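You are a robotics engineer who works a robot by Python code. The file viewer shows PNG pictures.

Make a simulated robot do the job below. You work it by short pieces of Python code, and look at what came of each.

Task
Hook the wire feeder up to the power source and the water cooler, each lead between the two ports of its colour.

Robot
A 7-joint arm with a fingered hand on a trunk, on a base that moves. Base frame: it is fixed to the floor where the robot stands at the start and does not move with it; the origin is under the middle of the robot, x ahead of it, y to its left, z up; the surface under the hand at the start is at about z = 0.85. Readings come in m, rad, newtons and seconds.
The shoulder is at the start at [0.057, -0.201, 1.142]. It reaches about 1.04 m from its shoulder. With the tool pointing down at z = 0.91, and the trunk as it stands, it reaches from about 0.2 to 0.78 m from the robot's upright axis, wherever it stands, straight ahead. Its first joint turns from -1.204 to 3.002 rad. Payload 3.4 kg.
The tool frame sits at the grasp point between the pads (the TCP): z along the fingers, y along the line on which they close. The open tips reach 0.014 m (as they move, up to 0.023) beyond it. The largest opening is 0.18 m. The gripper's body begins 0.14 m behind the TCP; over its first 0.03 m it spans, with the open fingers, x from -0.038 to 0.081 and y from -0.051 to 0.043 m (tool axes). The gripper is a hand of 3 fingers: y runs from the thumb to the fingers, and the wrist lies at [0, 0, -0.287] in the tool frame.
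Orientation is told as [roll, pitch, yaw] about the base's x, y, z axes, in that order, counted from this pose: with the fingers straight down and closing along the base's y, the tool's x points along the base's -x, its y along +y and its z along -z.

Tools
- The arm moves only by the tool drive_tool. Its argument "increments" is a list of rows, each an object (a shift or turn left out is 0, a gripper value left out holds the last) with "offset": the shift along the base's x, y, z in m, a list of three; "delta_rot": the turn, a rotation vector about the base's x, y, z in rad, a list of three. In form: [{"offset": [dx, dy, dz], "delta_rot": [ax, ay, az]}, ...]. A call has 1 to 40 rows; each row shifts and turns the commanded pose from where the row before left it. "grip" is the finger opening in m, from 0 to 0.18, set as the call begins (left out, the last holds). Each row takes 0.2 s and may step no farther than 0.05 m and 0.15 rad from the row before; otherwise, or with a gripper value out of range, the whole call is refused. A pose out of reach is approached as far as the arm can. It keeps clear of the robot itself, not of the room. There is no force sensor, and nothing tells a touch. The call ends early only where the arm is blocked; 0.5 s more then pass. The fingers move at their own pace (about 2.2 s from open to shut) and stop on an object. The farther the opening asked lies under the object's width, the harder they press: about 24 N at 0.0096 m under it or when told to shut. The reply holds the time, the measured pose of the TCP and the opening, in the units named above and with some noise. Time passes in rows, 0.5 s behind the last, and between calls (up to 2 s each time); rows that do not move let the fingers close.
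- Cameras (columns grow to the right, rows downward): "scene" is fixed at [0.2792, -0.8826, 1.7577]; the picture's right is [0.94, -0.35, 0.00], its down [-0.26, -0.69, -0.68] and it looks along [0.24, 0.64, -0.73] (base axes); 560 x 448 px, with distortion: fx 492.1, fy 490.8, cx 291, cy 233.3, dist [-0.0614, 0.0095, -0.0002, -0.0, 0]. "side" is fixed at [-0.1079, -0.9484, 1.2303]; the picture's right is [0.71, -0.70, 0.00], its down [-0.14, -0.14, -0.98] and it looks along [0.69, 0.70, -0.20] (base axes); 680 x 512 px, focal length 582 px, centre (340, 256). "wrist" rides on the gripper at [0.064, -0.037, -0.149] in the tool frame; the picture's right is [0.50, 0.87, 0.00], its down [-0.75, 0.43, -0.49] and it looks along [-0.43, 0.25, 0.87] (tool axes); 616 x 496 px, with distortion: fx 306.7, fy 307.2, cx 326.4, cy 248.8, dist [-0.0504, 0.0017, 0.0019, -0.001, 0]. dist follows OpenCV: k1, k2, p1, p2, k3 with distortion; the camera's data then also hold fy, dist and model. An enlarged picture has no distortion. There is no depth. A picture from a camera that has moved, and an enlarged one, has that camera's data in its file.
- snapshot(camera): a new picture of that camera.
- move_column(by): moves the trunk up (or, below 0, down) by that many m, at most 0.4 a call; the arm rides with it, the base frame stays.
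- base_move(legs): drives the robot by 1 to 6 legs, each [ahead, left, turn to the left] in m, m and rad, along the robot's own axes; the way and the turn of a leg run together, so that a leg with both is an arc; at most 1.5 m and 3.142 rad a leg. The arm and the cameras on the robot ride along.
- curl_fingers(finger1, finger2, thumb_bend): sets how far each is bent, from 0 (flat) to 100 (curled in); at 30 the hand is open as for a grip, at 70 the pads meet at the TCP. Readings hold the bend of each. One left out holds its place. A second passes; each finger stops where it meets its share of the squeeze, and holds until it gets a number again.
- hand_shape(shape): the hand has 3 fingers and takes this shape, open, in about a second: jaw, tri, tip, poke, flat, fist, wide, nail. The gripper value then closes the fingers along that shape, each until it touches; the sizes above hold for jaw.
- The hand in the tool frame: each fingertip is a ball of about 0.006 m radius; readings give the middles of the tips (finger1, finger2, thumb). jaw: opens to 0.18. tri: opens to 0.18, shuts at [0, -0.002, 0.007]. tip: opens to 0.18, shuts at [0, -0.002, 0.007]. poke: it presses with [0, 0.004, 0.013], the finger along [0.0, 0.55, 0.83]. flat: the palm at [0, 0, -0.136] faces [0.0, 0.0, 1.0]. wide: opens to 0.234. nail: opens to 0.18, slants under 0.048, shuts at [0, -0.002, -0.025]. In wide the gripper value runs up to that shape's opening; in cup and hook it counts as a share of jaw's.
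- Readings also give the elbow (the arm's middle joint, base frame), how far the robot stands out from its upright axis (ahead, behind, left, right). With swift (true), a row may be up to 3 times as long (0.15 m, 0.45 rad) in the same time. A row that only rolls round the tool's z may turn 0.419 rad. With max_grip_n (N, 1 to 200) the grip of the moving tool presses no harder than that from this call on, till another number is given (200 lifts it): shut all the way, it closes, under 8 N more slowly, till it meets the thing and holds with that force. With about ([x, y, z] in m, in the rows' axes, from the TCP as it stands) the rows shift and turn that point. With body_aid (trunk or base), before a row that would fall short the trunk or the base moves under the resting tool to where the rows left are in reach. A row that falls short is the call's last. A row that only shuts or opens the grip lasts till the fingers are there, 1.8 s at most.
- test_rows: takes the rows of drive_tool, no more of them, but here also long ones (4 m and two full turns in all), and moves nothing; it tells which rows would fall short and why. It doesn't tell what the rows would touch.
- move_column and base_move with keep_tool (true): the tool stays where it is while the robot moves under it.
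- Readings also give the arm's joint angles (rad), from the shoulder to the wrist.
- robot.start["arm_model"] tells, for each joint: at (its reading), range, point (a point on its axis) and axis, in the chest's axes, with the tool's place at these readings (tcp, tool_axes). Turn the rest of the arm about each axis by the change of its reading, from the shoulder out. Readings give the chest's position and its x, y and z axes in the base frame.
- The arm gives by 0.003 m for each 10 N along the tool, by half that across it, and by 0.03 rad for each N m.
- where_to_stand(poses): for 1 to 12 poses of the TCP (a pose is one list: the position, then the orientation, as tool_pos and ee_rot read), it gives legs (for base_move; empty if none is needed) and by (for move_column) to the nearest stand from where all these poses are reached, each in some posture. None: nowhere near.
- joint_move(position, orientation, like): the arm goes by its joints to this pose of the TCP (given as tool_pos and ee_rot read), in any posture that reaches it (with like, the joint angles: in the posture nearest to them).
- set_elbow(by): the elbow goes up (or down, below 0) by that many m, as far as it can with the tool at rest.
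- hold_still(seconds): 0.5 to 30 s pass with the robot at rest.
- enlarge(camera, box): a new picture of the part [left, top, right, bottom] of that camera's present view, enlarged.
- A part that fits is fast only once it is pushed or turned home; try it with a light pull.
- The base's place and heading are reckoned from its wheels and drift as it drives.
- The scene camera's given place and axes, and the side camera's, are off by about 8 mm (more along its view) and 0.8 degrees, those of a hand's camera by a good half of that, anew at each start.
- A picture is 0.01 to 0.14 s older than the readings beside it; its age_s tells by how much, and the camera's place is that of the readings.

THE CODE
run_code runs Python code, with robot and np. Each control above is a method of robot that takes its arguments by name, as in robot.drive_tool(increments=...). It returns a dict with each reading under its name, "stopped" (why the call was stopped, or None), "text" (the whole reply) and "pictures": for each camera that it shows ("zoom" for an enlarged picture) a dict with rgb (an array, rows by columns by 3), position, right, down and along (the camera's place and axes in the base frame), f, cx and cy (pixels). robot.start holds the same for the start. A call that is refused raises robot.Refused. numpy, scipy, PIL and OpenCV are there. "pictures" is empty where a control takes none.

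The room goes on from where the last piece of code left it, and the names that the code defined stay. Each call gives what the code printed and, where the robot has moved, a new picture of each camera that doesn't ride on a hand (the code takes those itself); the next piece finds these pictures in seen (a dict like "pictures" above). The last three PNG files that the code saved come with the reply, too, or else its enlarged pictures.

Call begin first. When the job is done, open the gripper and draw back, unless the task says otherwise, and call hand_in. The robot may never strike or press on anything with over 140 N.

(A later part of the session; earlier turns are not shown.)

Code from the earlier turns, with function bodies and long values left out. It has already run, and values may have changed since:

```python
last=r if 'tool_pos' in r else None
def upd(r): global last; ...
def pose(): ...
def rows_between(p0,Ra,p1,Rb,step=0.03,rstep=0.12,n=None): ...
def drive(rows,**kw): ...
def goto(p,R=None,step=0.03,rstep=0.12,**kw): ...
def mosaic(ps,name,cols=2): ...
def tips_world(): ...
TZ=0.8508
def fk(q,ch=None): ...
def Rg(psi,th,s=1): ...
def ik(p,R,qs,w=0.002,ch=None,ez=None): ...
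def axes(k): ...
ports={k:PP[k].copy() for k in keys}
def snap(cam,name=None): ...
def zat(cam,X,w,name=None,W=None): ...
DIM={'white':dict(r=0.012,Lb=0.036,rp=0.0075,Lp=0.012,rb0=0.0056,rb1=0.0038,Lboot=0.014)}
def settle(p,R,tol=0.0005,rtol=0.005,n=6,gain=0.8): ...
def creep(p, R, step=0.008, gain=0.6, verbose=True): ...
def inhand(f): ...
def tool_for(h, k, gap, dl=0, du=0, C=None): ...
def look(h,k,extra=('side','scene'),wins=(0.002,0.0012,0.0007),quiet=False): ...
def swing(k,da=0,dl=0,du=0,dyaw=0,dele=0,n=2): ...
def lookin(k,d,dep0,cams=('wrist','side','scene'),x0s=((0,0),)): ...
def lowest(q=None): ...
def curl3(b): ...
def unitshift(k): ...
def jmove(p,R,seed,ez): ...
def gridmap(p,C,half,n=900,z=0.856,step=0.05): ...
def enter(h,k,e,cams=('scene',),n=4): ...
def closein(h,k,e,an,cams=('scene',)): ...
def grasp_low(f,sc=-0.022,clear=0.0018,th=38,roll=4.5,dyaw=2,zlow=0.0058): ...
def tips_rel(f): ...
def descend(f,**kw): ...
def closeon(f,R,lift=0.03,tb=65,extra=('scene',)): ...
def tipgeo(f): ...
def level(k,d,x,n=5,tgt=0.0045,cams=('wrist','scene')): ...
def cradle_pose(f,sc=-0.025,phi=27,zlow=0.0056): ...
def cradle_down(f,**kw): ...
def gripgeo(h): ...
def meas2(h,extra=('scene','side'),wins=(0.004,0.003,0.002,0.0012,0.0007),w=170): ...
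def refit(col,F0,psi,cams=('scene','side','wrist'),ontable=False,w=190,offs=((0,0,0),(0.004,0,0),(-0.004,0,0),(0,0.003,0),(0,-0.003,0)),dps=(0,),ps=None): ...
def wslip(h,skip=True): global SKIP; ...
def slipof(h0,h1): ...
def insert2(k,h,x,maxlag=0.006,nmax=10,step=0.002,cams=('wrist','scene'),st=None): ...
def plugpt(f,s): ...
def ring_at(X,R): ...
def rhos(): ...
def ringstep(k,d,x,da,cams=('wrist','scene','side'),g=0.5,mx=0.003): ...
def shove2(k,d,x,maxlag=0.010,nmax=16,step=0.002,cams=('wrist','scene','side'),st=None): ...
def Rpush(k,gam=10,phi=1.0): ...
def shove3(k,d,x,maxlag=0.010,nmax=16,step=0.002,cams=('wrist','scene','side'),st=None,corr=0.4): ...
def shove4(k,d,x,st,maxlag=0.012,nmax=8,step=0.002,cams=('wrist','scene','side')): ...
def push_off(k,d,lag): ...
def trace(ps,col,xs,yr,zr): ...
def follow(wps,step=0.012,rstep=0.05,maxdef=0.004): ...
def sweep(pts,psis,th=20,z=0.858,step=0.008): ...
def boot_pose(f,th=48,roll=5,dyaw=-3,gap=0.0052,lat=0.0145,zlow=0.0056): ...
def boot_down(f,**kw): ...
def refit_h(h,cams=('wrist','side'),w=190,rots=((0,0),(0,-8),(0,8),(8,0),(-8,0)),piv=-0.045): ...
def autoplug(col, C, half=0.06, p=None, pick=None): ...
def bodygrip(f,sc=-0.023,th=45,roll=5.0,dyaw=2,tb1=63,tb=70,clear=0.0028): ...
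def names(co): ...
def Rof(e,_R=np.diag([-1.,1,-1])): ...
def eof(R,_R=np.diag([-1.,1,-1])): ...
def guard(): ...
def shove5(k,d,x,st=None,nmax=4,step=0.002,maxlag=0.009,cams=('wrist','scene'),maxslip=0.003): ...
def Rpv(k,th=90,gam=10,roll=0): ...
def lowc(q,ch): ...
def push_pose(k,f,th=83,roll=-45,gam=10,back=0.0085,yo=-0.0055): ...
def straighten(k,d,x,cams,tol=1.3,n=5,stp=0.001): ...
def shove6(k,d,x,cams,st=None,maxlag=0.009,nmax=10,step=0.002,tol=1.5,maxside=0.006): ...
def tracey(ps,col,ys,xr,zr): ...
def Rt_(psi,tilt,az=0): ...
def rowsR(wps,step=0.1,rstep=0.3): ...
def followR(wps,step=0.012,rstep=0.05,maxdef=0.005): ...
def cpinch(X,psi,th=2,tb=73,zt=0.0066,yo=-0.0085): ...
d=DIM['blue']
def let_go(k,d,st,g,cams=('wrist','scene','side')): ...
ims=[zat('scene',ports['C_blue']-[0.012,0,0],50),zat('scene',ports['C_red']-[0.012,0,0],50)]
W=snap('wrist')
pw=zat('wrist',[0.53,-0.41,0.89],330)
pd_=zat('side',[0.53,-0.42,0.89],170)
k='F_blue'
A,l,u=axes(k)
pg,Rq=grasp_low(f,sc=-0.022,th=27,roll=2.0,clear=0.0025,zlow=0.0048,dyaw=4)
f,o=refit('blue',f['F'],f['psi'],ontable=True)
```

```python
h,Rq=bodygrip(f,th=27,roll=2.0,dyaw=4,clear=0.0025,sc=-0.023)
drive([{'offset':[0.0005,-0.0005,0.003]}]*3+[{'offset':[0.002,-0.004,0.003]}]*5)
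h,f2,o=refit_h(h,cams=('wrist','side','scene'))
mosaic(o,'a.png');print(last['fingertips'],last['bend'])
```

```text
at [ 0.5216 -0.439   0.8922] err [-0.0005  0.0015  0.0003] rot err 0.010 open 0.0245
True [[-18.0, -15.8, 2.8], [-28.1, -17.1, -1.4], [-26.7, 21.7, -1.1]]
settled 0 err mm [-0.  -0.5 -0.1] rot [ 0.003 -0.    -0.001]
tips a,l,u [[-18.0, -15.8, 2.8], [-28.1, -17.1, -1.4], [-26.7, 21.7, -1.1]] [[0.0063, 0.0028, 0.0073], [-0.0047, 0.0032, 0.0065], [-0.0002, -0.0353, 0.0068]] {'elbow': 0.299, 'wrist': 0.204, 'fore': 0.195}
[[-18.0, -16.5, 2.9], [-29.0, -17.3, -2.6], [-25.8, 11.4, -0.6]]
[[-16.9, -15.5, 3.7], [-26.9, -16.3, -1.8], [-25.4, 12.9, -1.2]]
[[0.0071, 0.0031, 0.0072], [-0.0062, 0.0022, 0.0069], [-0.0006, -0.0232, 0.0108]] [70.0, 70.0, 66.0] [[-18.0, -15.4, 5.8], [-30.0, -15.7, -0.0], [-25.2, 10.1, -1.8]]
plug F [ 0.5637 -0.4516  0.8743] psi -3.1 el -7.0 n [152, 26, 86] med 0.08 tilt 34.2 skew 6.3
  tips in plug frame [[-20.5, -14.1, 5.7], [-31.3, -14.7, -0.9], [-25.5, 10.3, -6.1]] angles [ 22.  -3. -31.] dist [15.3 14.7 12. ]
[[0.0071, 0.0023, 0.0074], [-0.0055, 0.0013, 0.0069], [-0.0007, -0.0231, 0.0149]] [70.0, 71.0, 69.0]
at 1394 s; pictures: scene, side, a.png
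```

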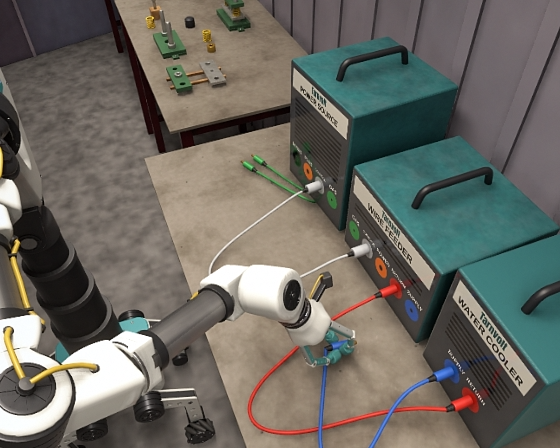

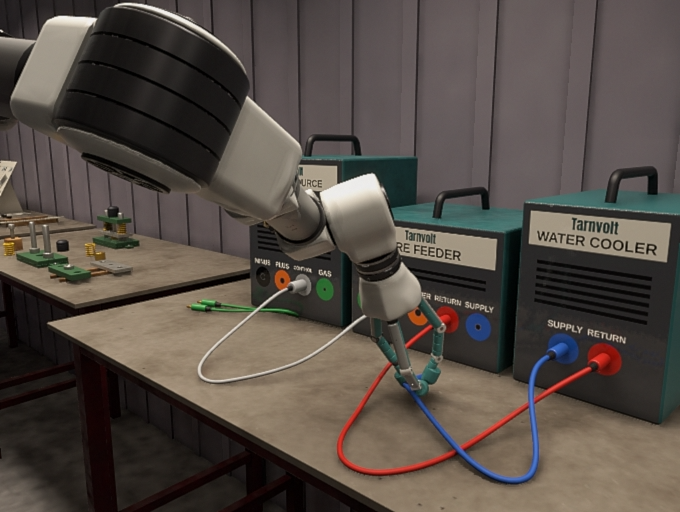

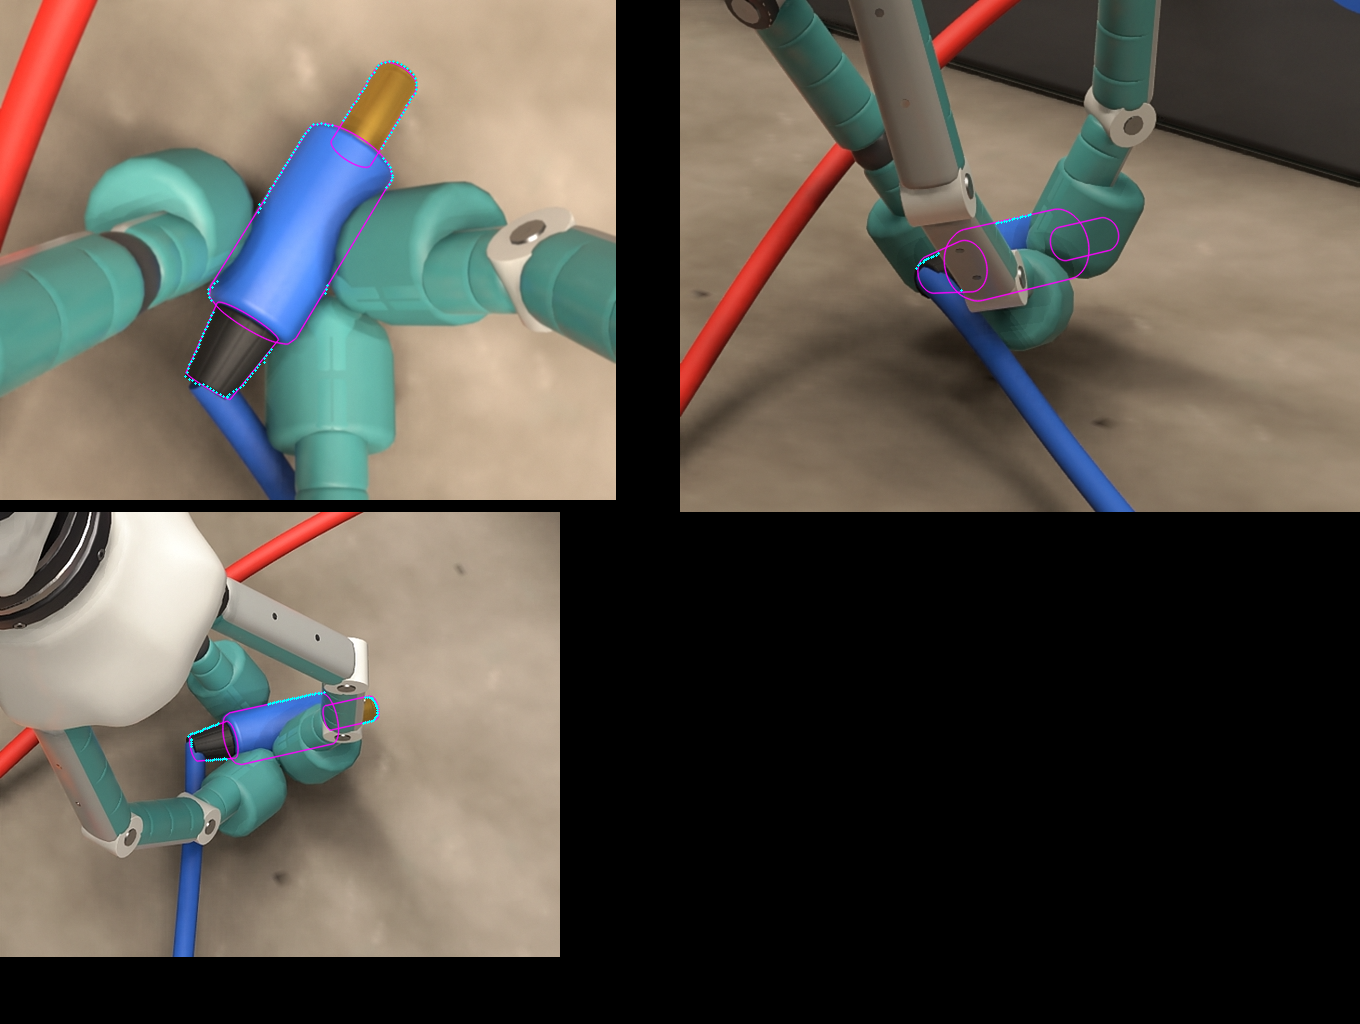

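```python
pt,Rt=tool_for(h,k,0.05,dl=-0.008,du=-0.015)
goto(pt,Rt,step=0.012,rstep=0.05)
h,f2,o=refit_h(h,cams=('wrist','scene'));print(last['fingertips'])
pt,Rt=tool_for(h,k,0.02)
goto(pt,Rt,step=0.01,rstep=0.05)
h,f2,o=refit_h(h,cams=('wrist','scene'));print(last['fingertips'])
h,e,an,o=look(h,k,extra=('side','scene'))
mosaic(o,'a.png');print(last['joint angles'],lowest())
```

```text
at [ 0.6008 -0.4764  0.9187] err [-0.0008  0.0024  0.0009] rot err 0.006 open 0.0127
plug F [ 0.6296 -0.4639  0.9113] psi 0.2 el 0.1 n [150, 42] med 0.07 tilt 33.8 skew 9.4
  tips in plug frame [[-20.7, -12.7, 4.5], [-29.3, -12.4, -1.1], [-24.7, 12.6, -5.6]] angles [ 20.  -5. -24.] dist [13.5 12.4 13.8]
[[0.005, 0.0017, 0.0069], [-0.0051, -0.0001, 0.0069], [-0.0004, -0.024, 0.0154]]
at [ 0.6328 -0.4674  0.9338] err [-0.0001  0.0007  0.0007] rot err 0.006 open 0.0127
plug F [ 0.6615 -0.4518  0.9248] psi 3.5 el 0.4 n [153, 46] med 0.04 tilt 33.5 skew 9.1
  tips in plug frame [[-21.4, -14.3, 6.2], [-30.0, -13.8, 0.6], [-25.3, 11.1, -3.9]] angles [ 23.   3. -19.] dist [15.6 13.8 11.8]
[[0.005, 0.0017, 0.0069], [-0.0051, -0.0001, 0.0069], [-0.0004, -0.024, 0.0154]]
tip a,l,u [-19.2   2.1   0.2] yaw,el [0.2 0.9] n [152, 77, 47] shift [ 0.2 -0.3  0.4] | in hand [21.2 -9.  24.7] tilt 32.9 skew 9.1
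[0.798, 1.332, -1.031, 1.829, 1.152, -0.829, 1.906] {'elbow': 0.286, 'wrist': 0.255, 'fore': 0.258}
at 1398 s; pictures: scene, side, a.png
```

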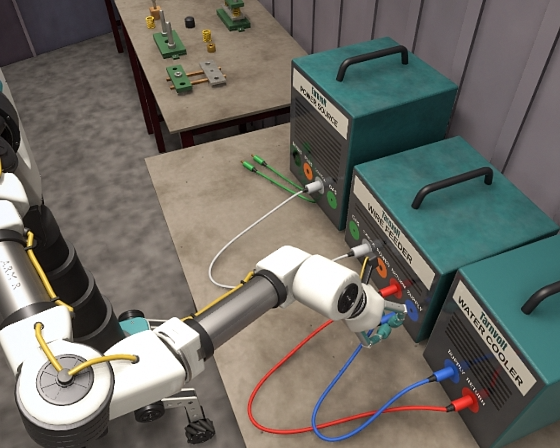

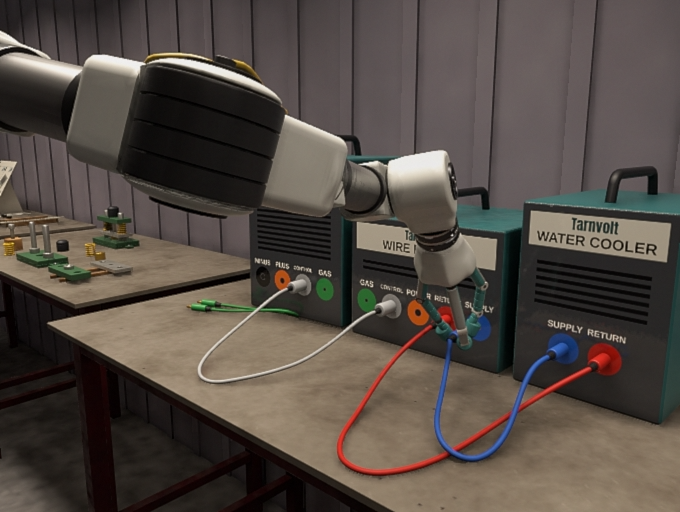

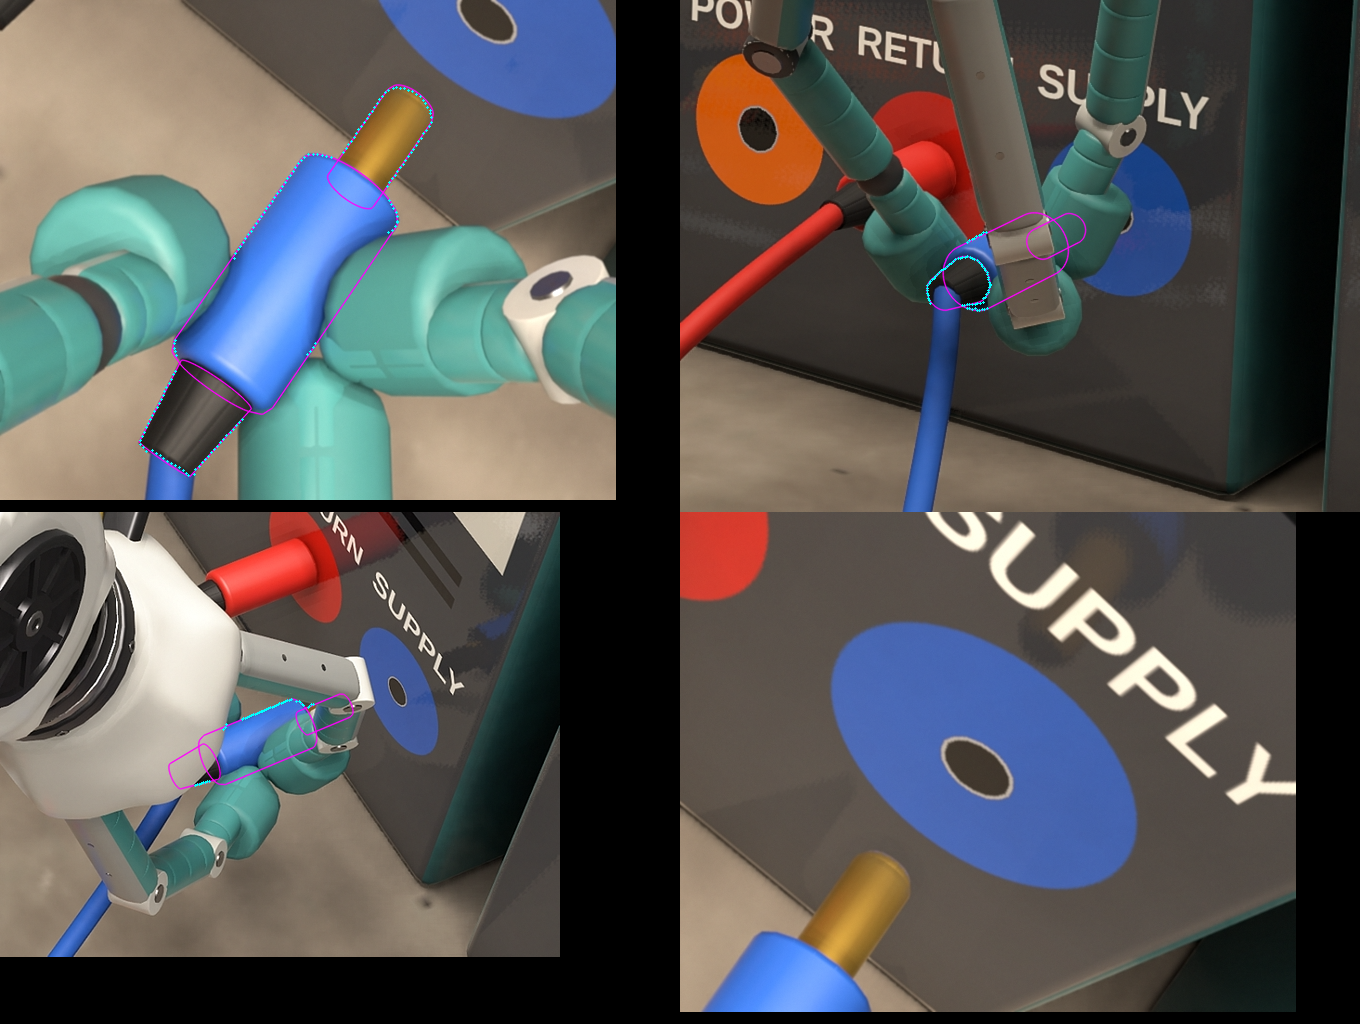

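```python
def feed(k,d,h,e,an,cm,cm3,dmax=0.0095,maxlag=0.0065,fmin=-0.0255):
    A,l,u=axes(k)
    h,e,an,o=closein(h,k,e,an,cm)
    h,e,o=enter(h,k,e,cm)
    if e[0]<0.0008: print('NOT ENTERED');return None,o,None,h
    x,f,o=lookin(k,d,[max(e[0],0.0005),e[0]+0.001],cams=cm3);gripgeo(inhand(f));st5=None
    for i in range(14):
        an_=np.degrees(x[1:3]);v_=np.where(abs(an_)>1.5,np.sign(an_)*0.0005,0)
        if v_.any(): swing(k,dl=v_[0],du=v_[1],n=1)
        x,o,st5=shove5(k,d,x,st=st5,nmax=1,step=0.0014,cams=cm3)
        tp=(tips_world()-ports[k])@A
        if st5['lag2']>maxlag or abs(x[1:3]).max()>0.07 or tp.max()>fmin or x[0]>dmax: break
    return x,o,st5,h
cm=('scene','side');cm3=('wrist','scene','side')
x,o,st5,h=feed(k,d,h,e,an,cm,cm3)
mosaic(o,'a.png');print(last['fingertips'],last['bend'])
```

```text
tip a,l,u [-14.1  -1.1  -0.6] yaw,el [ 0.2 -0.1] n [153, 46, 77] shift [-0.3  0.3 -0.5] | in hand [ 20.  -10.   23.7] tilt 32.5 skew 9.2
tip a,l,u [-6.1 -0.6 -1.4] yaw,el [-0.2 -0.3] n [152, 45, 76] shift [-1.2  0.9 -0.7] | in hand [22.1 -7.8 24.8] tilt 32.7 skew 9.2
tip a,l,u [-3.7  0.1  0.3] yaw,el [-0.2 -0.3] n [152, 45, 76] shift [0.7 2.2 0.3] | in hand [19.6 -8.  24.9] tilt 32.7 skew 9.2
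tip a,l,u [-2.4 -0.   0.8] yaw,el [-0.2 -0.2] n [152, 43, 75] shift [-0.4 -0.1 -0.1] | in hand [22.  -9.4 24.8] tilt 32.6 skew 9.2
cmd 2.0 moved [ 1.5  1.2 -0.3] tip a,l,u [0.1 0.3 1. ] yaw,el [-0.3 -0.3] n [152, 42, 77] shift [ 0.1  1.  -0.4] | in hand [22.6 -7.5 24.2] tilt 32.6 skew 9.3
cmd 4.0 moved [ 3.2 -0.8 -0.1] tip a,l,u [ 1.2 -0.   0.8] yaw,el [-0.3 -0.3] n [152, 41, 78] shift [0.1 1.7 0.1] | in hand [21.7 -8.6 24.7] tilt 32.7 skew 9.3
depth 1.3 of 17.8 yaw -0.2 el -0.5 off 0.1 0.7 score 210 tips [[-38.5, -15.5, 6.8], [-47.2, -15.0, 1.4], [-42.6, 10.0, -3.1]]
  tips in plug frame [[-22.1, -15.7, 5.8], [-30.7, -15.3, 0.4], [-26.1, 9.7, -4.1]] angles [ 20.   1. -23.] dist [16.8 15.3 10.6]
depth 3.5 of 17.8 yaw -0.2 el -0.5 off 0.2 0.8 score 200 tips [[-35.4, -13.8, 6.5], [-44.1, -13.3, 1.1], [-39.5, 11.7, -3.4]]
  tips in plug frame [[-21.1, -14.1, 5.4], [-29.8, -13.6, -0.1], [-25.2, 11.3, -4.6]] angles [ 21.  -0. -22.] dist [15.1 13.6 12.2]
      cmd 1.4 armlag -1.7 total lag -0.8 [[5, 2, 7], [-5, 0, 7], [0, -24, 15]]
depth 4.1 of 17.8 yaw -0.1 el -1.1 off 0.1 0.6 score 209 tips [[-32.6, -13.9, 7.4], [-43.1, -14.2, 1.5], [-38.4, 10.8, -3.0]]
  tips in plug frame [[-19.0, -14.1, 6.2], [-29.3, -14.4, 0.1], [-24.7, 10.6, -4.3]] angles [ 24.   1. -22.] dist [15.4 14.4 11.4]
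      cmd 2.8 armlag -1.4 total lag 0.0 [[7, 1, 8], [-5, 0, 7], [0, -24, 15]]
depth 4.8 of 17.8 yaw 0.2 el -1.4 off 0.2 0.3 score 204 tips [[-31.5, -14.3, 8.5], [-42.0, -14.5, 2.6], [-37.3, 10.4, -1.9]]
  tips in plug frame [[-18.8, -14.3, 7.5], [-29.1, -14.5, 1.3], [-24.3, 10.4, -3.1]] angles [ 27.   5. -17.] dist [16.2 14.6 10.9]
      cmd 4.2 armlag -1.0 total lag 0.7 [[7, 1, 8], [-5, 0, 7], [0, -24, 15]]
depth 5.7 of 17.8 yaw 0.3 el -0.1 off 0.2 0.5 score 198 tips [[-32.7, -14.1, 6.1], [-41.7, -14.6, 1.0], [-37.1, 10.3, -3.5]]
  tips in plug frame [[-20.7, -14.1, 5.6], [-29.7, -14.6, 0.5], [-24.9, 10.3, -4.0]] angles [ 22.   2. -21.] dist [15.2 14.6 11.1]
      cmd 5.6 armlag 0.1 total lag 1.2 [[5, 1, 7], [-5, 0, 7], [0, -24, 15]]
depth 6.0 of 17.8 yaw 0.1 el -0.4 off 0.1 0.4 score 201 tips [[-32.2, -13.7, 6.4], [-43.5, -14.4, 1.1], [-36.6, 10.8, -3.2]]
  tips in plug frame [[-20.4, -13.8, 5.9], [-31.7, -14.5, 0.4], [-24.7, 10.7, -3.8]] angles [ 23.   2. -19.] dist [14.9 14.5 11.4]
      cmd 7.0 armlag 0.9 total lag 2.4 [[5, 1, 7], [-7, 0, 6], [0, -24, 15]]
depth 6.7 of 17.8 yaw 0.3 el 0.2 off 0.1 0.3 score 200 tips [[-29.8, -15.2, 6.7], [-41.4, -16.2, -1.4], [-33.4, 11.1, -3.4]]
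  tips in plug frame [[-18.8, -15.1, 6.5], [-30.4, -16.1, -1.5], [-22.2, 11.2, -3.6]] angles [ 23.  -5. -18.] dist [16.4 16.1 11.8]
      cmd 8.4 armlag -1.0 total lag 3.0 [[4, 2, 6], [-10, 1, 7], [0, -25, 15]]
depth 6.8 of 17.8 yaw 0.6 el 0.3 off 0.0 0.2 score 199 tips [[-29.7, -15.2, 6.7], [-41.3, -16.2, -1.4], [-33.3, 11.1, -3.4]]
  tips in plug frame [[-18.8, -14.9, 6.6], [-30.4, -15.8, -1.4], [-22.1, 11.4, -3.5]] angles [ 24.  -5. -17.] dist [16.3 15.9 11.9]
      cmd 9.8 armlag 0.3 total lag 4.4 [[4, 2, 6], [-10, 1, 7], [0, -25, 15]]
depth 9.3 of 17.8 yaw 0.5 el 0.6 off 0.1 0.1 score 184 tips [[-30.3, -14.2, 6.7], [-39.4, -16.0, -0.4], [-31.3, 11.4, -2.4]]
  tips in plug frame [[-21.8, -14.1, 6.8], [-31.0, -15.7, -0.1], [-22.8, 11.5, -2.3]] angles [ 26.  -0. -11.] dist [15.6 15.7 11.8]
      cmd 11.2 armlag -0.3 total lag 3.2 [[2, 1, 6], [-10, 1, 7], [0, -25, 15]]
depth 10.8 of 17.8 yaw 0.7 el 1.5 off 0.0 0.1 score 176 tips [[-26.2, -15.5, 6.0], [-37.5, -17.9, -1.9], [-29.5, 9.5, -3.9]]
  tips in plug frame [[-19.3, -15.2, 6.6], [-30.8, -17.4, -0.9], [-22.5, 9.8, -3.2]] angles [ 24.  -3. -18.] dist [16.6 17.5 10.3]
      cmd 12.6 armlag -0.8 total lag 3.1 [[4, 0, 6], [-10, 1, 7], [0, -25, 15]]
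[[0.0043, 0.0004, 0.0064], [-0.0096, 0.001, 0.0069], [-0.0004, -0.0247, 0.0153]] [71.0, 70.0, 69.0]
at 1408 s; pictures: scene, side, a.png
```

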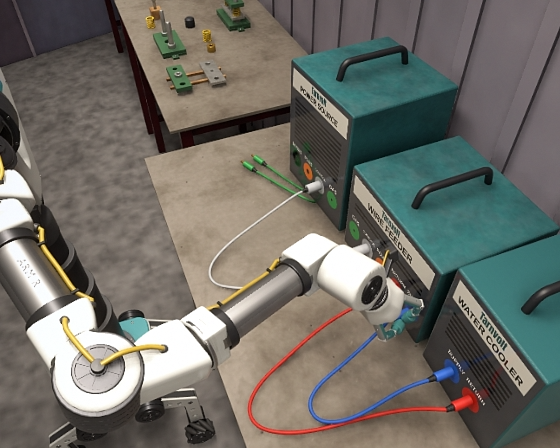

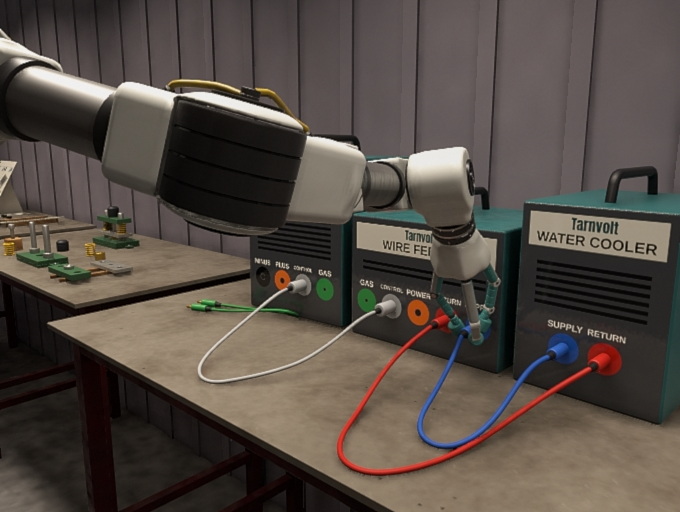

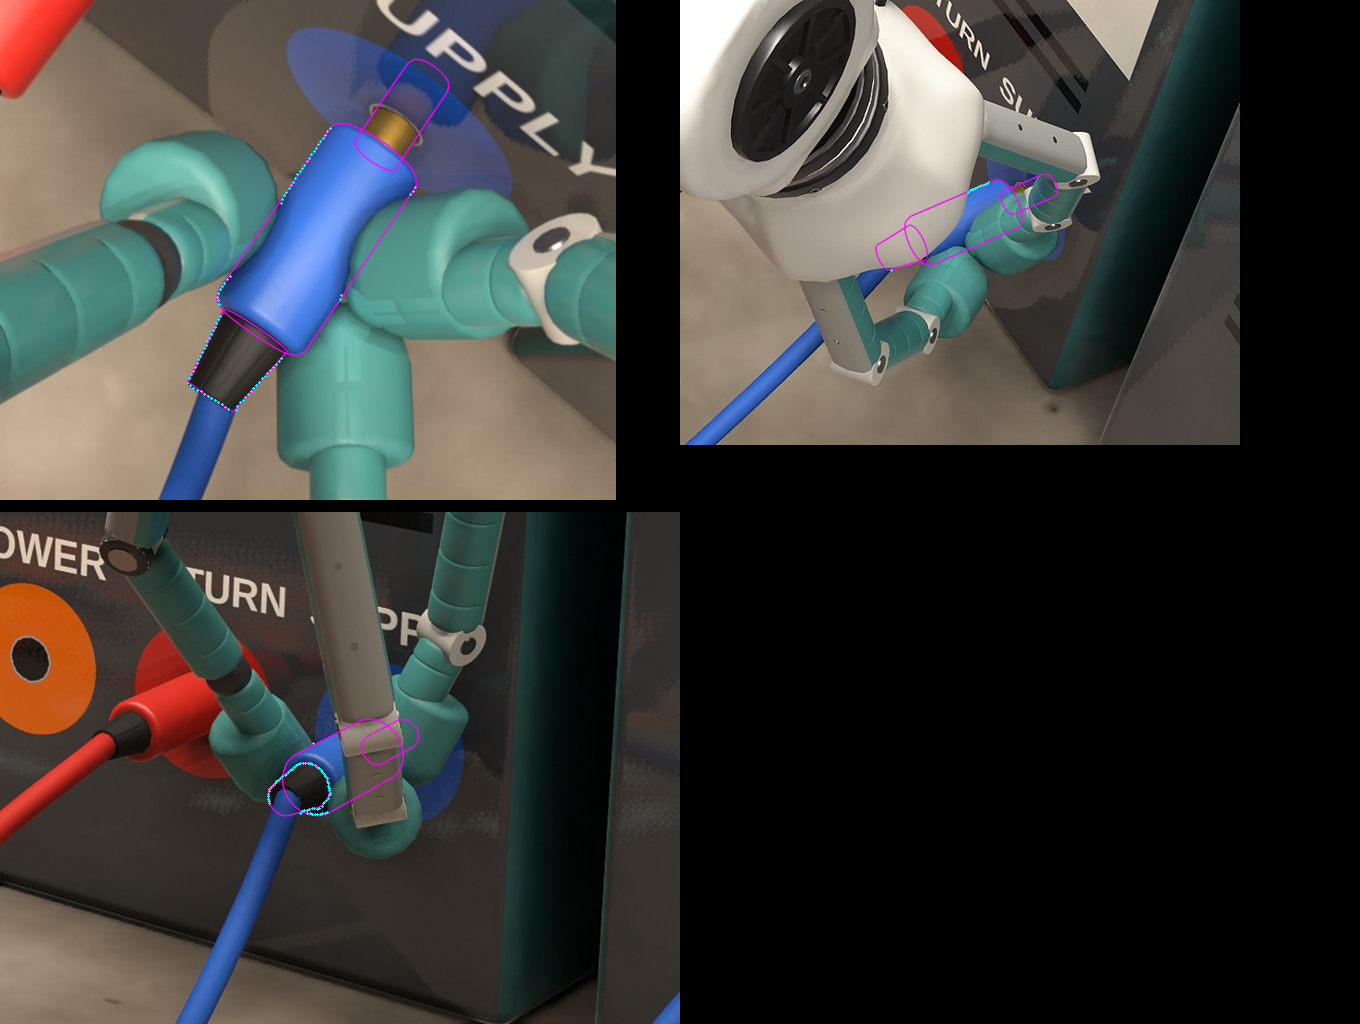

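```python
def ungrip(k,d,x,cams):
    A,l,u=axes(k)
    swing(k,da=-0.002,n=1)
    upd(robot.curl_fingers(thumb_bend=59));swing(k,da=-0.003,dl=-0.004,n=2)
    drive([{'offset':(-0.005*A+0.010*u).tolist()}]*6)
    x,f,o=lookin(k,d,[x[0]-0.001,x[0]],cams=cams,x0s=((0,0),(0,4),(0,9)));print(unitshift(k))
    return x,f,o
x,f,o=ungrip(k,d,x,cm3)
pv,Rv,g=push_pose(k,f,th=84,roll=-62,gam=10,yo=-0.0075,back=0.0095);pv=pv+0.002*u
q_,e_,_=ik(pv,Rv,np.array([0.6,1.3,-1.2,1.85,2.2,0.5,-0.2]));print(q_.round(2),e_,lowest(q_))
ph=np.array([0.585,ports[k][1]+0.005,1.02])
qh,e_,_=ik(ph,Rv,q_);print(qh.round(2),e_,lowest(qh))
goto([0.57,ports[k][1]-0.005,1.04],step=0.03);curl3(61)
jmove(ph,Rv,qh,fk(qh)[2][3][2])
pa_=pv+0.05*u+0.009*l-0.004*A
pc,Rc=pose();t_=robot.test_rows(increments=rows_between(pc,Rc,pa_,Rv,0.02,0.1)+[{'offset':(-0.01*u).tolist()}]*5);print(t_['text'])
if 'every row' in t_['text']: goto(pa_,Rv,step=0.02);print(last['joint angles'],lowest())
mosaic(o[:1]+[snap('wrist')],'a.png')
```

```text
depth 11.6 of 17.8 yaw 0.4 el 1.1 off -0.3 -0.0 score 245 tips [[-57.5, -20.9, 68.5], [-67.7, -20.4, 61.9], [-68.6, 15.4, 65.0]]
[-0.   0.2  0. ]
[ 0.65  1.36 -1.23  1.88  2.35  0.57 -0.48] 1.907457690270494e-05 {'elbow': 0.276, 'wrist': 0.072, 'fore': 0.14}
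[ 0.68  1.6  -1.19  2.16  2.55  0.61 -0.59] 1.5666932086279384e-05 {'elbow': 0.349, 'wrist': 0.157, 'fore': 0.229}
at [ 0.569  -0.4591  1.0386] err [-0.001  -0.0021 -0.0014] rot err 0.002 open 0.0208
jmove to [ 0.72  1.6  -1.24  2.17  2.55  0.6  -0.59] ik 0.0000 clear table 0.119 faces 0.094
[0.5852, -0.4466, 1.02] [0.531, 1.616, -1.056, 2.178, 2.532, 0.611, -0.565] [0.0424, -0.587, 1.3031]
every row is in reach
fingertips at the last pose, as now bent (base frame): [[0.648, -0.436, 0.955], [0.645, -0.477, 0.934], [0.639, -0.439, 0.91]]
at [ 0.6376 -0.4505  0.9831] err [ 0.0009  0.0003 -0.0013] rot err 0.004 open 0.0305
[0.555, 1.445, -1.035, 1.991, 2.559, 0.541, -0.653] {'elbow': 0.3, 'wrist': 0.122, 'fore': 0.196}
at 1420 s; pictures: scene, side, a.png
```

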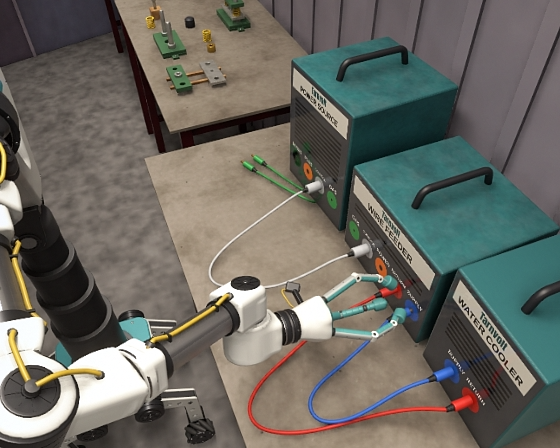

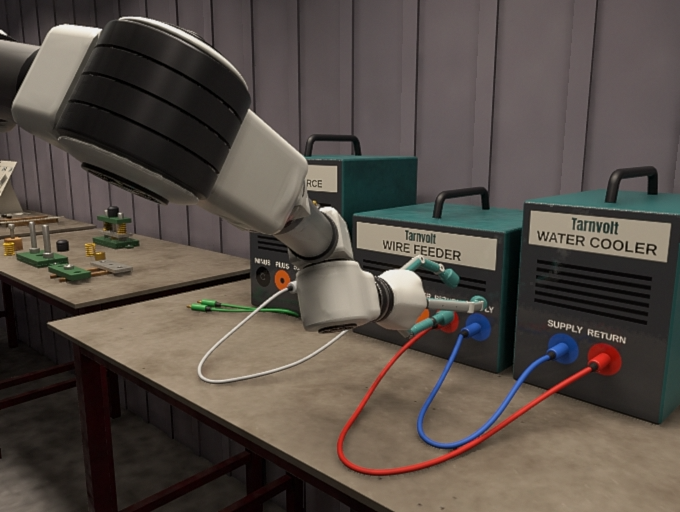

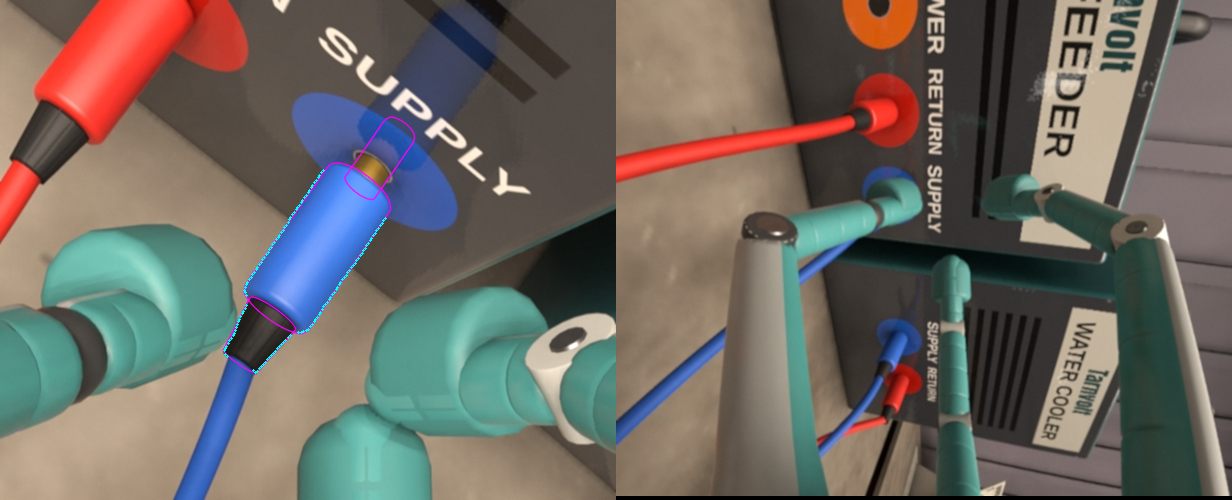

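```python
ok=creep(pv+0.009*l-0.004*A,Rv,step=0.01,verbose=False)
creep(pv+0.001*l,Rv,step=0.005,verbose=False)
settle(pv+0.001*l,Rv,tol=0.0008,n=2,gain=0.6)
x,f,o0=lookin(k,d,[0.0112],cams=cm3,x0s=((0,1),));gripgeo(inhand(f));print(last['joint angles'],lowest())
upd(robot.curl_fingers(finger1=70,finger2=70))
upd(robot.curl_fingers(thumb_bend=66));upd(robot.curl_fingers(thumb_bend=71))
x,f,o1=lookin(k,d,[0.0112],cams=cm3);gripgeo(inhand(f));print(last['fingertips'],last['bend'])
x,o,st=shove6(k,d,x,cm3,nmax=10,maxside=0.005)
mosaic(o0[:1]+o,'a.png')
```

```text
settled 1 err mm [ 1.  -1.3 -0.8] rot [ 0.008 -0.003  0.002]
depth 11.5 of 17.8 yaw 0.9 el 0.6 off -0.1 0.1 score 208 tips [[-45.7, 11.9, 30.4], [-51.8, -27.9, 9.3], [-55.3, 11.0, -14.6]]
  tips in plug frame [[-38.8, 12.7, 30.7], [-45.8, -27.0, 9.7], [-48.9, 12.0, -14.1]] angles [ 67.  20. -50.] dist [33.2 28.7 18.5]
[0.49, 1.368, -1.045, 1.897, 2.386, 0.545, -0.541] {'elbow': 0.271, 'wrist': 0.075, 'fore': 0.146}
depth 11.9 of 17.8 yaw 2.6 el -1.7 off -0.1 -0.0 score 95 tips [[-51.3, 1.3, 12.6], [-52.1, -8.9, 8.0], [-52.7, 4.4, -5.9]]
  tips in plug frame [[-45.7, 3.6, 11.2], [-46.8, -6.5, 6.5], [-46.4, 6.9, -7.4]] angles [ 72.  45. -47.] dist [11.7  9.2 10.1]
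[[0.0055, 0.0031, 0.0082], [-0.0057, 0.0038, 0.0085], [-0.0004, -0.0146, 0.0107]] [70.0, 69.0, 69.0]
depth 12.1 of 17.8 yaw 2.7 el -0.8 off -0.1 -0.1 score 100 tips [[-49.5, 1.5, 11.4], [-52.3, -9.3, 8.1], [-51.2, 4.9, -5.5]]
  tips in plug frame [[-43.8, 3.9, 10.8], [-47.0, -6.7, 7.5], [-45.2, 7.4, -6.1]] angles [ 70.  48. -40.] dist [11.5 10.1  9.6]
      cmd 0.7 armlag -1.1 total lag 0.5 side [ 1.  -0.6] [[6, 3, 8], [-6, 5, 6], [0, -13, 10]]
depth 12.1 of 17.8 yaw 2.7 el -1.0 off -0.1 -0.1 score 97 tips [[-49.7, 2.1, 12.3], [-50.8, -8.6, 7.3], [-51.1, 4.8, -5.0]]
  tips in plug frame [[-44.1, 4.5, 11.5], [-45.6, -6.1, 6.5], [-45.1, 7.3, -5.8]] angles [ 69.  47. -39.] dist [12.3  9.   9.3]
      cmd 1.3 armlag -0.3 total lag 1.1 side [ 2.1 -1. ] [[6, 3, 8], [-6, 4, 8], [0, -13, 10]]
depth 12.2 of 17.8 yaw 2.3 el -0.2 off -0.1 -0.1 score 103 tips [[-49.1, 1.6, 11.5], [-50.2, -9.0, 6.5], [-50.5, 4.4, -5.8]]
  tips in plug frame [[-43.4, 3.7, 11.4], [-44.9, -6.9, 6.4], [-44.7, 6.6, -5.9]] angles [ 72.  43. -42.] dist [12.   9.4  8.8]
      cmd 2.0 armlag -0.2 total lag 1.7 side [ 3.2 -1.4] [[6, 3, 8], [-6, 4, 8], [0, -13, 10]]
depth 12.2 of 17.8 yaw 2.0 el 0.4 off -0.1 -0.1 score 102 tips [[-47.2, 1.9, 10.7], [-49.7, -9.7, 6.9], [-48.8, 5.9, -6.7]]
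  tips in plug frame [[-41.4, 3.7, 11.1], [-44.3, -7.8, 7.4], [-43.0, 7.8, -6.3]] angles [ 72.  43. -39.] dist [11.7 10.7 10. ]
      cmd 4.0 armlag -0.1 total lag 3.7 side [ 4.1 -1.5] [[6, 3, 8], [-7, 5, 7], [1, -14, 10]]
depth 12.8 of 17.8 yaw 1.9 el 0.1 off -0.1 -0.1 score 105 tips [[-47.6, 2.3, 11.9], [-49.3, -8.1, 7.1], [-49.6, 5.6, -5.6]]
  tips in plug frame [[-42.4, 4.0, 12.1], [-44.6, -6.4, 7.3], [-44.4, 7.4, -5.4]] angles [ 72.  49. -36.] dist [12.7  9.7  9.1]
      cmd 6.0 armlag 2.2 total lag 5.1 side [ 4.1 -1.5] [[6, 3, 8], [-6, 4, 8], [0, -14, 10]]
depth 13.7 of 17.8 yaw 1.3 el 0.3 off -0.0 -0.1 score 110 tips [[-47.1, 1.5, 12.8], [-48.9, -9.0, 8.0], [-49.0, 4.8, -6.0]]
  tips in plug frame [[-42.9, 2.5, 13.1], [-45.0, -7.9, 8.3], [-44.9, 5.9, -5.7]] angles [ 79.  47. -44.] dist [13.4 11.5  8.1]
      cmd 8.0 armlag 3.8 total lag 6.2 side [ 4.1 -1.5] [[6, 3, 8], [-6, 4, 8], [0, -15, 10]]
depth 14.5 of 17.8 yaw 1.7 el 0.1 off -0.1 -0.1 score 101 tips [[-45.8, 3.1, 11.5], [-47.6, -7.3, 6.7], [-47.6, 6.7, -6.2]]
  tips in plug frame [[-42.4, 4.6, 11.6], [-44.5, -5.8, 6.9], [-44.1, 8.2, -6.1]] angles [ 69.  50. -36.] dist [12.5  9.  10.2]
      cmd 10.0 armlag 4.5 total lag 7.4 side [ 4.1 -1.5] [[6, 3, 8], [-6, 4, 8], [0, -14, 10]]
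depth 17.4 of 17.8 yaw 1.2 el 1.1 off -0.1 -0.1 score 97 tips [[-44.2, 3.4, 12.4], [-45.5, -7.4, 8.0], [-46.2, 7.5, -5.6]]
  tips in plug frame [[-43.5, 4.5, 13.3], [-45.1, -6.3, 8.9], [-45.8, 8.6, -4.7]] angles [ 71.  55. -28.] dist [14.  10.9  9.8]
      cmd 12.0 armlag 4.9 total lag 6.5 side [ 4.7 -1.4] [[6, 3, 8], [-6, 4, 8], [1, -15, 10]]
depth 18.8 of 17.8 yaw 1.6 el 0.5 off -0.1 -0.1 score 98 tips [[-42.8, 2.4, 11.6], [-44.2, -8.4, 7.2], [-44.9, 6.5, -6.4]]
  tips in plug frame [[-43.6, 3.7, 12.0], [-45.3, -7.0, 7.7], [-45.7, 7.9, -5.9]] angles [ 73.  47. -37.] dist [12.6 10.4  9.9]
      cmd 14.0 armlag 5.5 total lag 7.1 side [ 4.7 -1.4] [[6, 3, 8], [-6, 4, 8], [1, -15, 10]]
at 1438 s; pictures: scene, side, a.png
```

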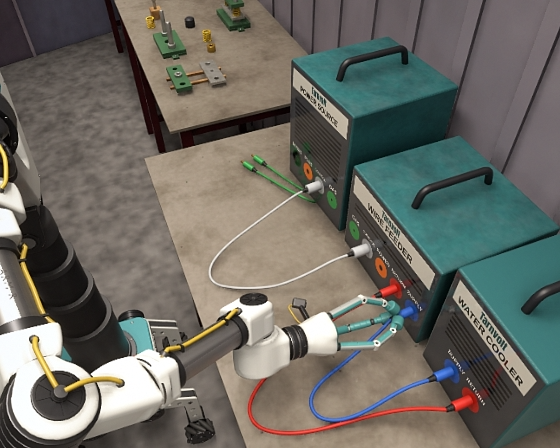

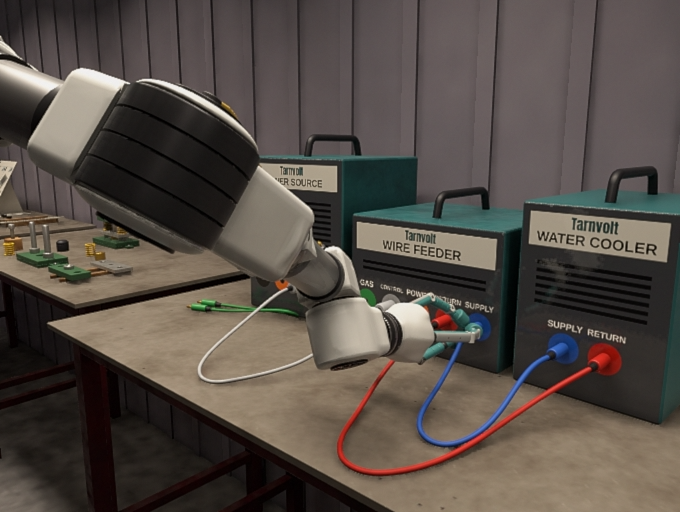

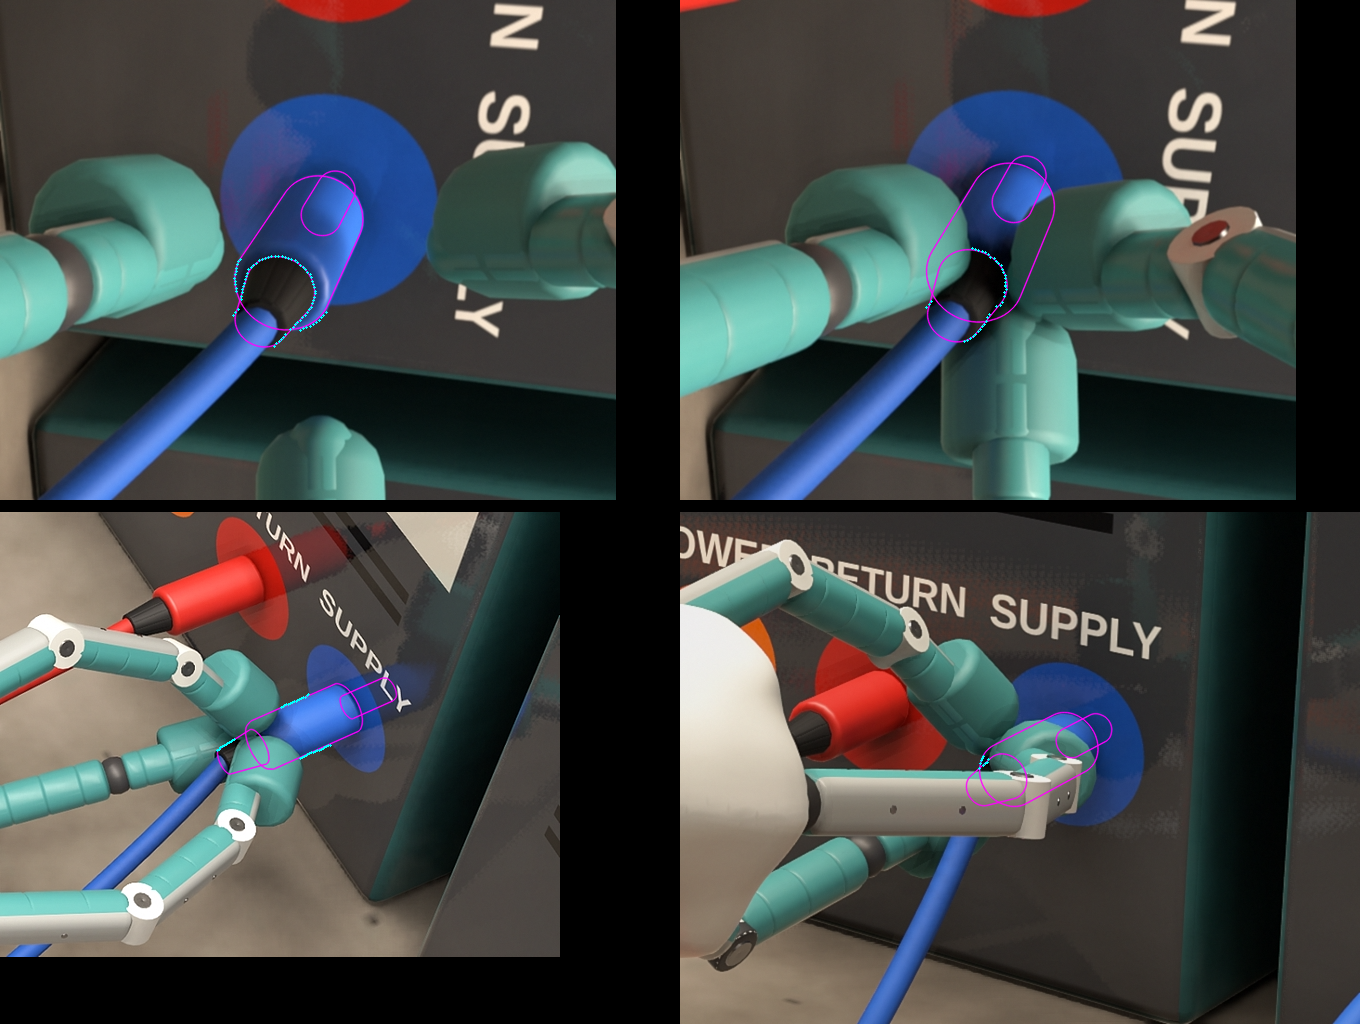

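```python
x,o,st=shove6(k,d,x,cm3,st=st,nmax=1,maxside=0.005)
swing(k,da=-max(st['lag']-0.002,0),n=3)
upd(robot.curl_fingers(thumb_bend=61));upd(robot.curl_fingers(finger1=61,finger2=61))
swing(k,da=-0.008,dl=0.005,n=2)
drive([{'offset':(-0.002*A+0.012*u).tolist()}]*7)
x,f,o=lookin(k,d,[0.016,0.0175],cams=('scene','side'));print('unit shift',unitshift(k))
mosaic([zat('scene',(ports['F_blue']+ports['F_red'])/2-[0.012,0,0],80)]+o[1:],'a.png')
```

```text
depth 19.1 of 17.8 yaw 0.9 el -0.0 off 0.0 -0.0 score 94 tips [[-41.3, 1.5, 13.3], [-42.4, -8.4, 7.7], [-43.3, 5.6, -4.7]]
  tips in plug frame [[-42.5, 2.1, 13.3], [-43.8, -7.7, 7.7], [-44.5, 6.3, -4.6]] angles [ 81.  45. -36.] dist [13.5 11.   7.8]
      cmd 16.0 armlag 6.0 total lag 8.9 side [ 4.7 -1.4] [[6, 3, 8], [-6, 3, 8], [1, -15, 10]]
depth 18.4 of 17.8 yaw -0.8 el 0.6 off -0.3 0.0 score 127 tips [[-56.3, 19.3, 111.9], [-61.9, -21.8, 91.3], [-66.6, 17.9, 66.8]]
unit shift [-0.   0.   0.1]
at 1445 s; pictures: scene, side, a.png
```

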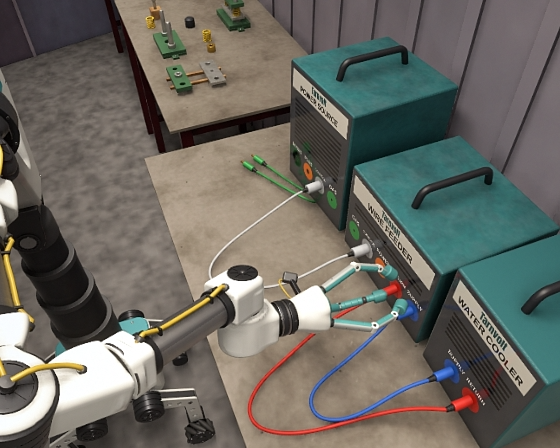

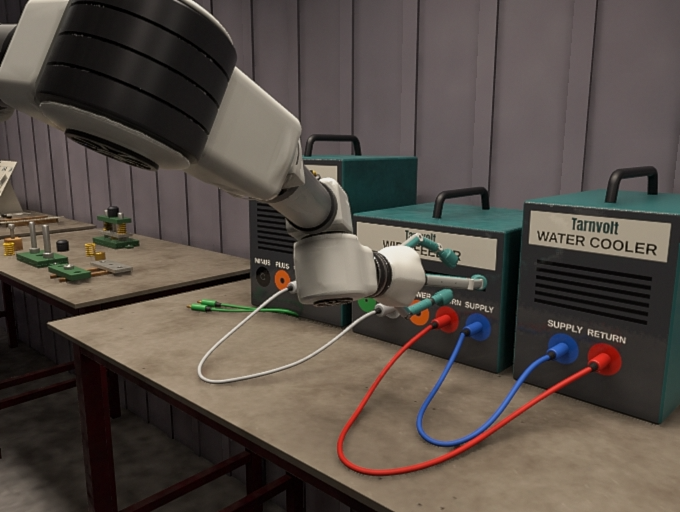

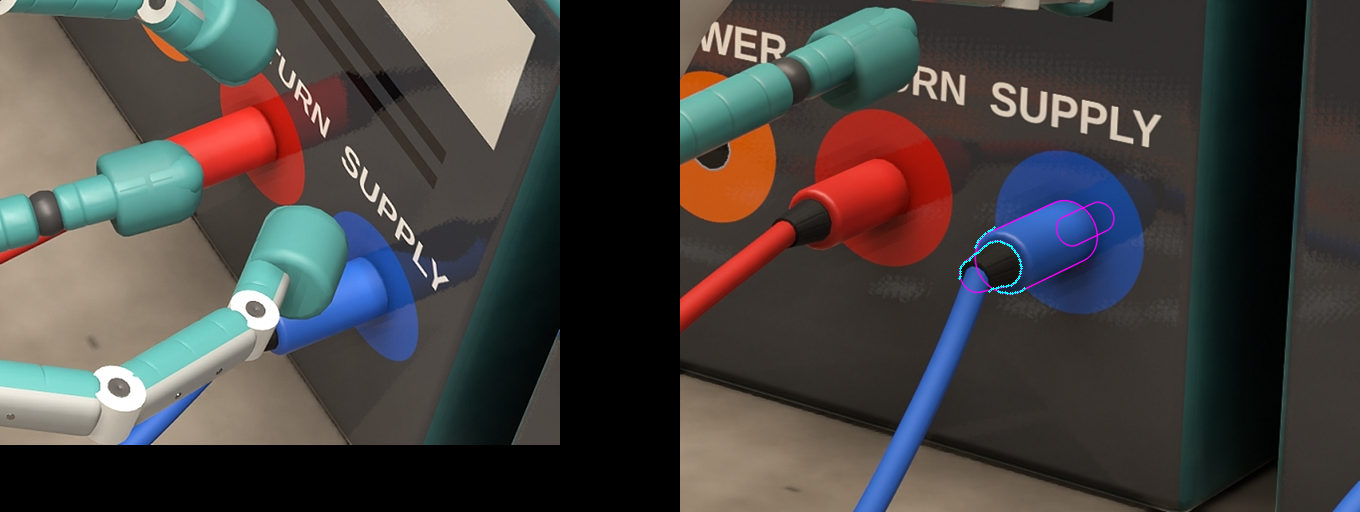

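```python
goto([0.56,-0.40,1.06],step=0.03)
jmove([0.54,-0.33,1.06],Rg(8,25),[0.5,1.0,-0.5,2.2,0.9,-1.5,2.1],1.17)
upd(robot.curl_fingers(finger1=70,finger2=70,thumb_bend=61))
goto([0.52,-0.1,1.06],Rg(25,25),step=0.04)
goto([0.555,0.01,0.96],Rg(30,35),step=0.03);print(last['joint angles'],lowest())
W=snap('wrist')
mosaic([W,zat('wrist',[0.665,-0.01,0.856],130),zat('side',[0.65,0.0,0.86],114),zat('scene',[0.65,0.0,0.86],94)],'a.png')
```

```text
at [ 0.559  -0.3983  1.0619] err [-0.001   0.0017  0.0019] rot err 0.000 open 0.0312
jmove to [ 0.61  1.11 -0.45  2.29  1.1  -1.64  2.28] ik 0.0000 clear table 0.141 faces 0.119
[0.5406, -0.3285, 1.06] [0.618, 1.117, -0.44, 2.3, 1.117, -1.653, 2.285] [0.1483, -0.5421, 1.1742]
at [ 0.521  -0.0972  1.0603] err [0.001  0.0028 0.0003] rot err 0.004 open 0.0156
at [0.5526 0.0063 0.959 ] err [-0.0024 -0.0037 -0.001 ] rot err 0.004 open 0.0156
[0.771, 0.574, -1.127, 2.231, 0.527, -1.492, 2.386] {'elbow': 0.121, 'wrist': 0.274, 'fore': 0.261}
at 1456 s; pictures: scene, side, a.png
```

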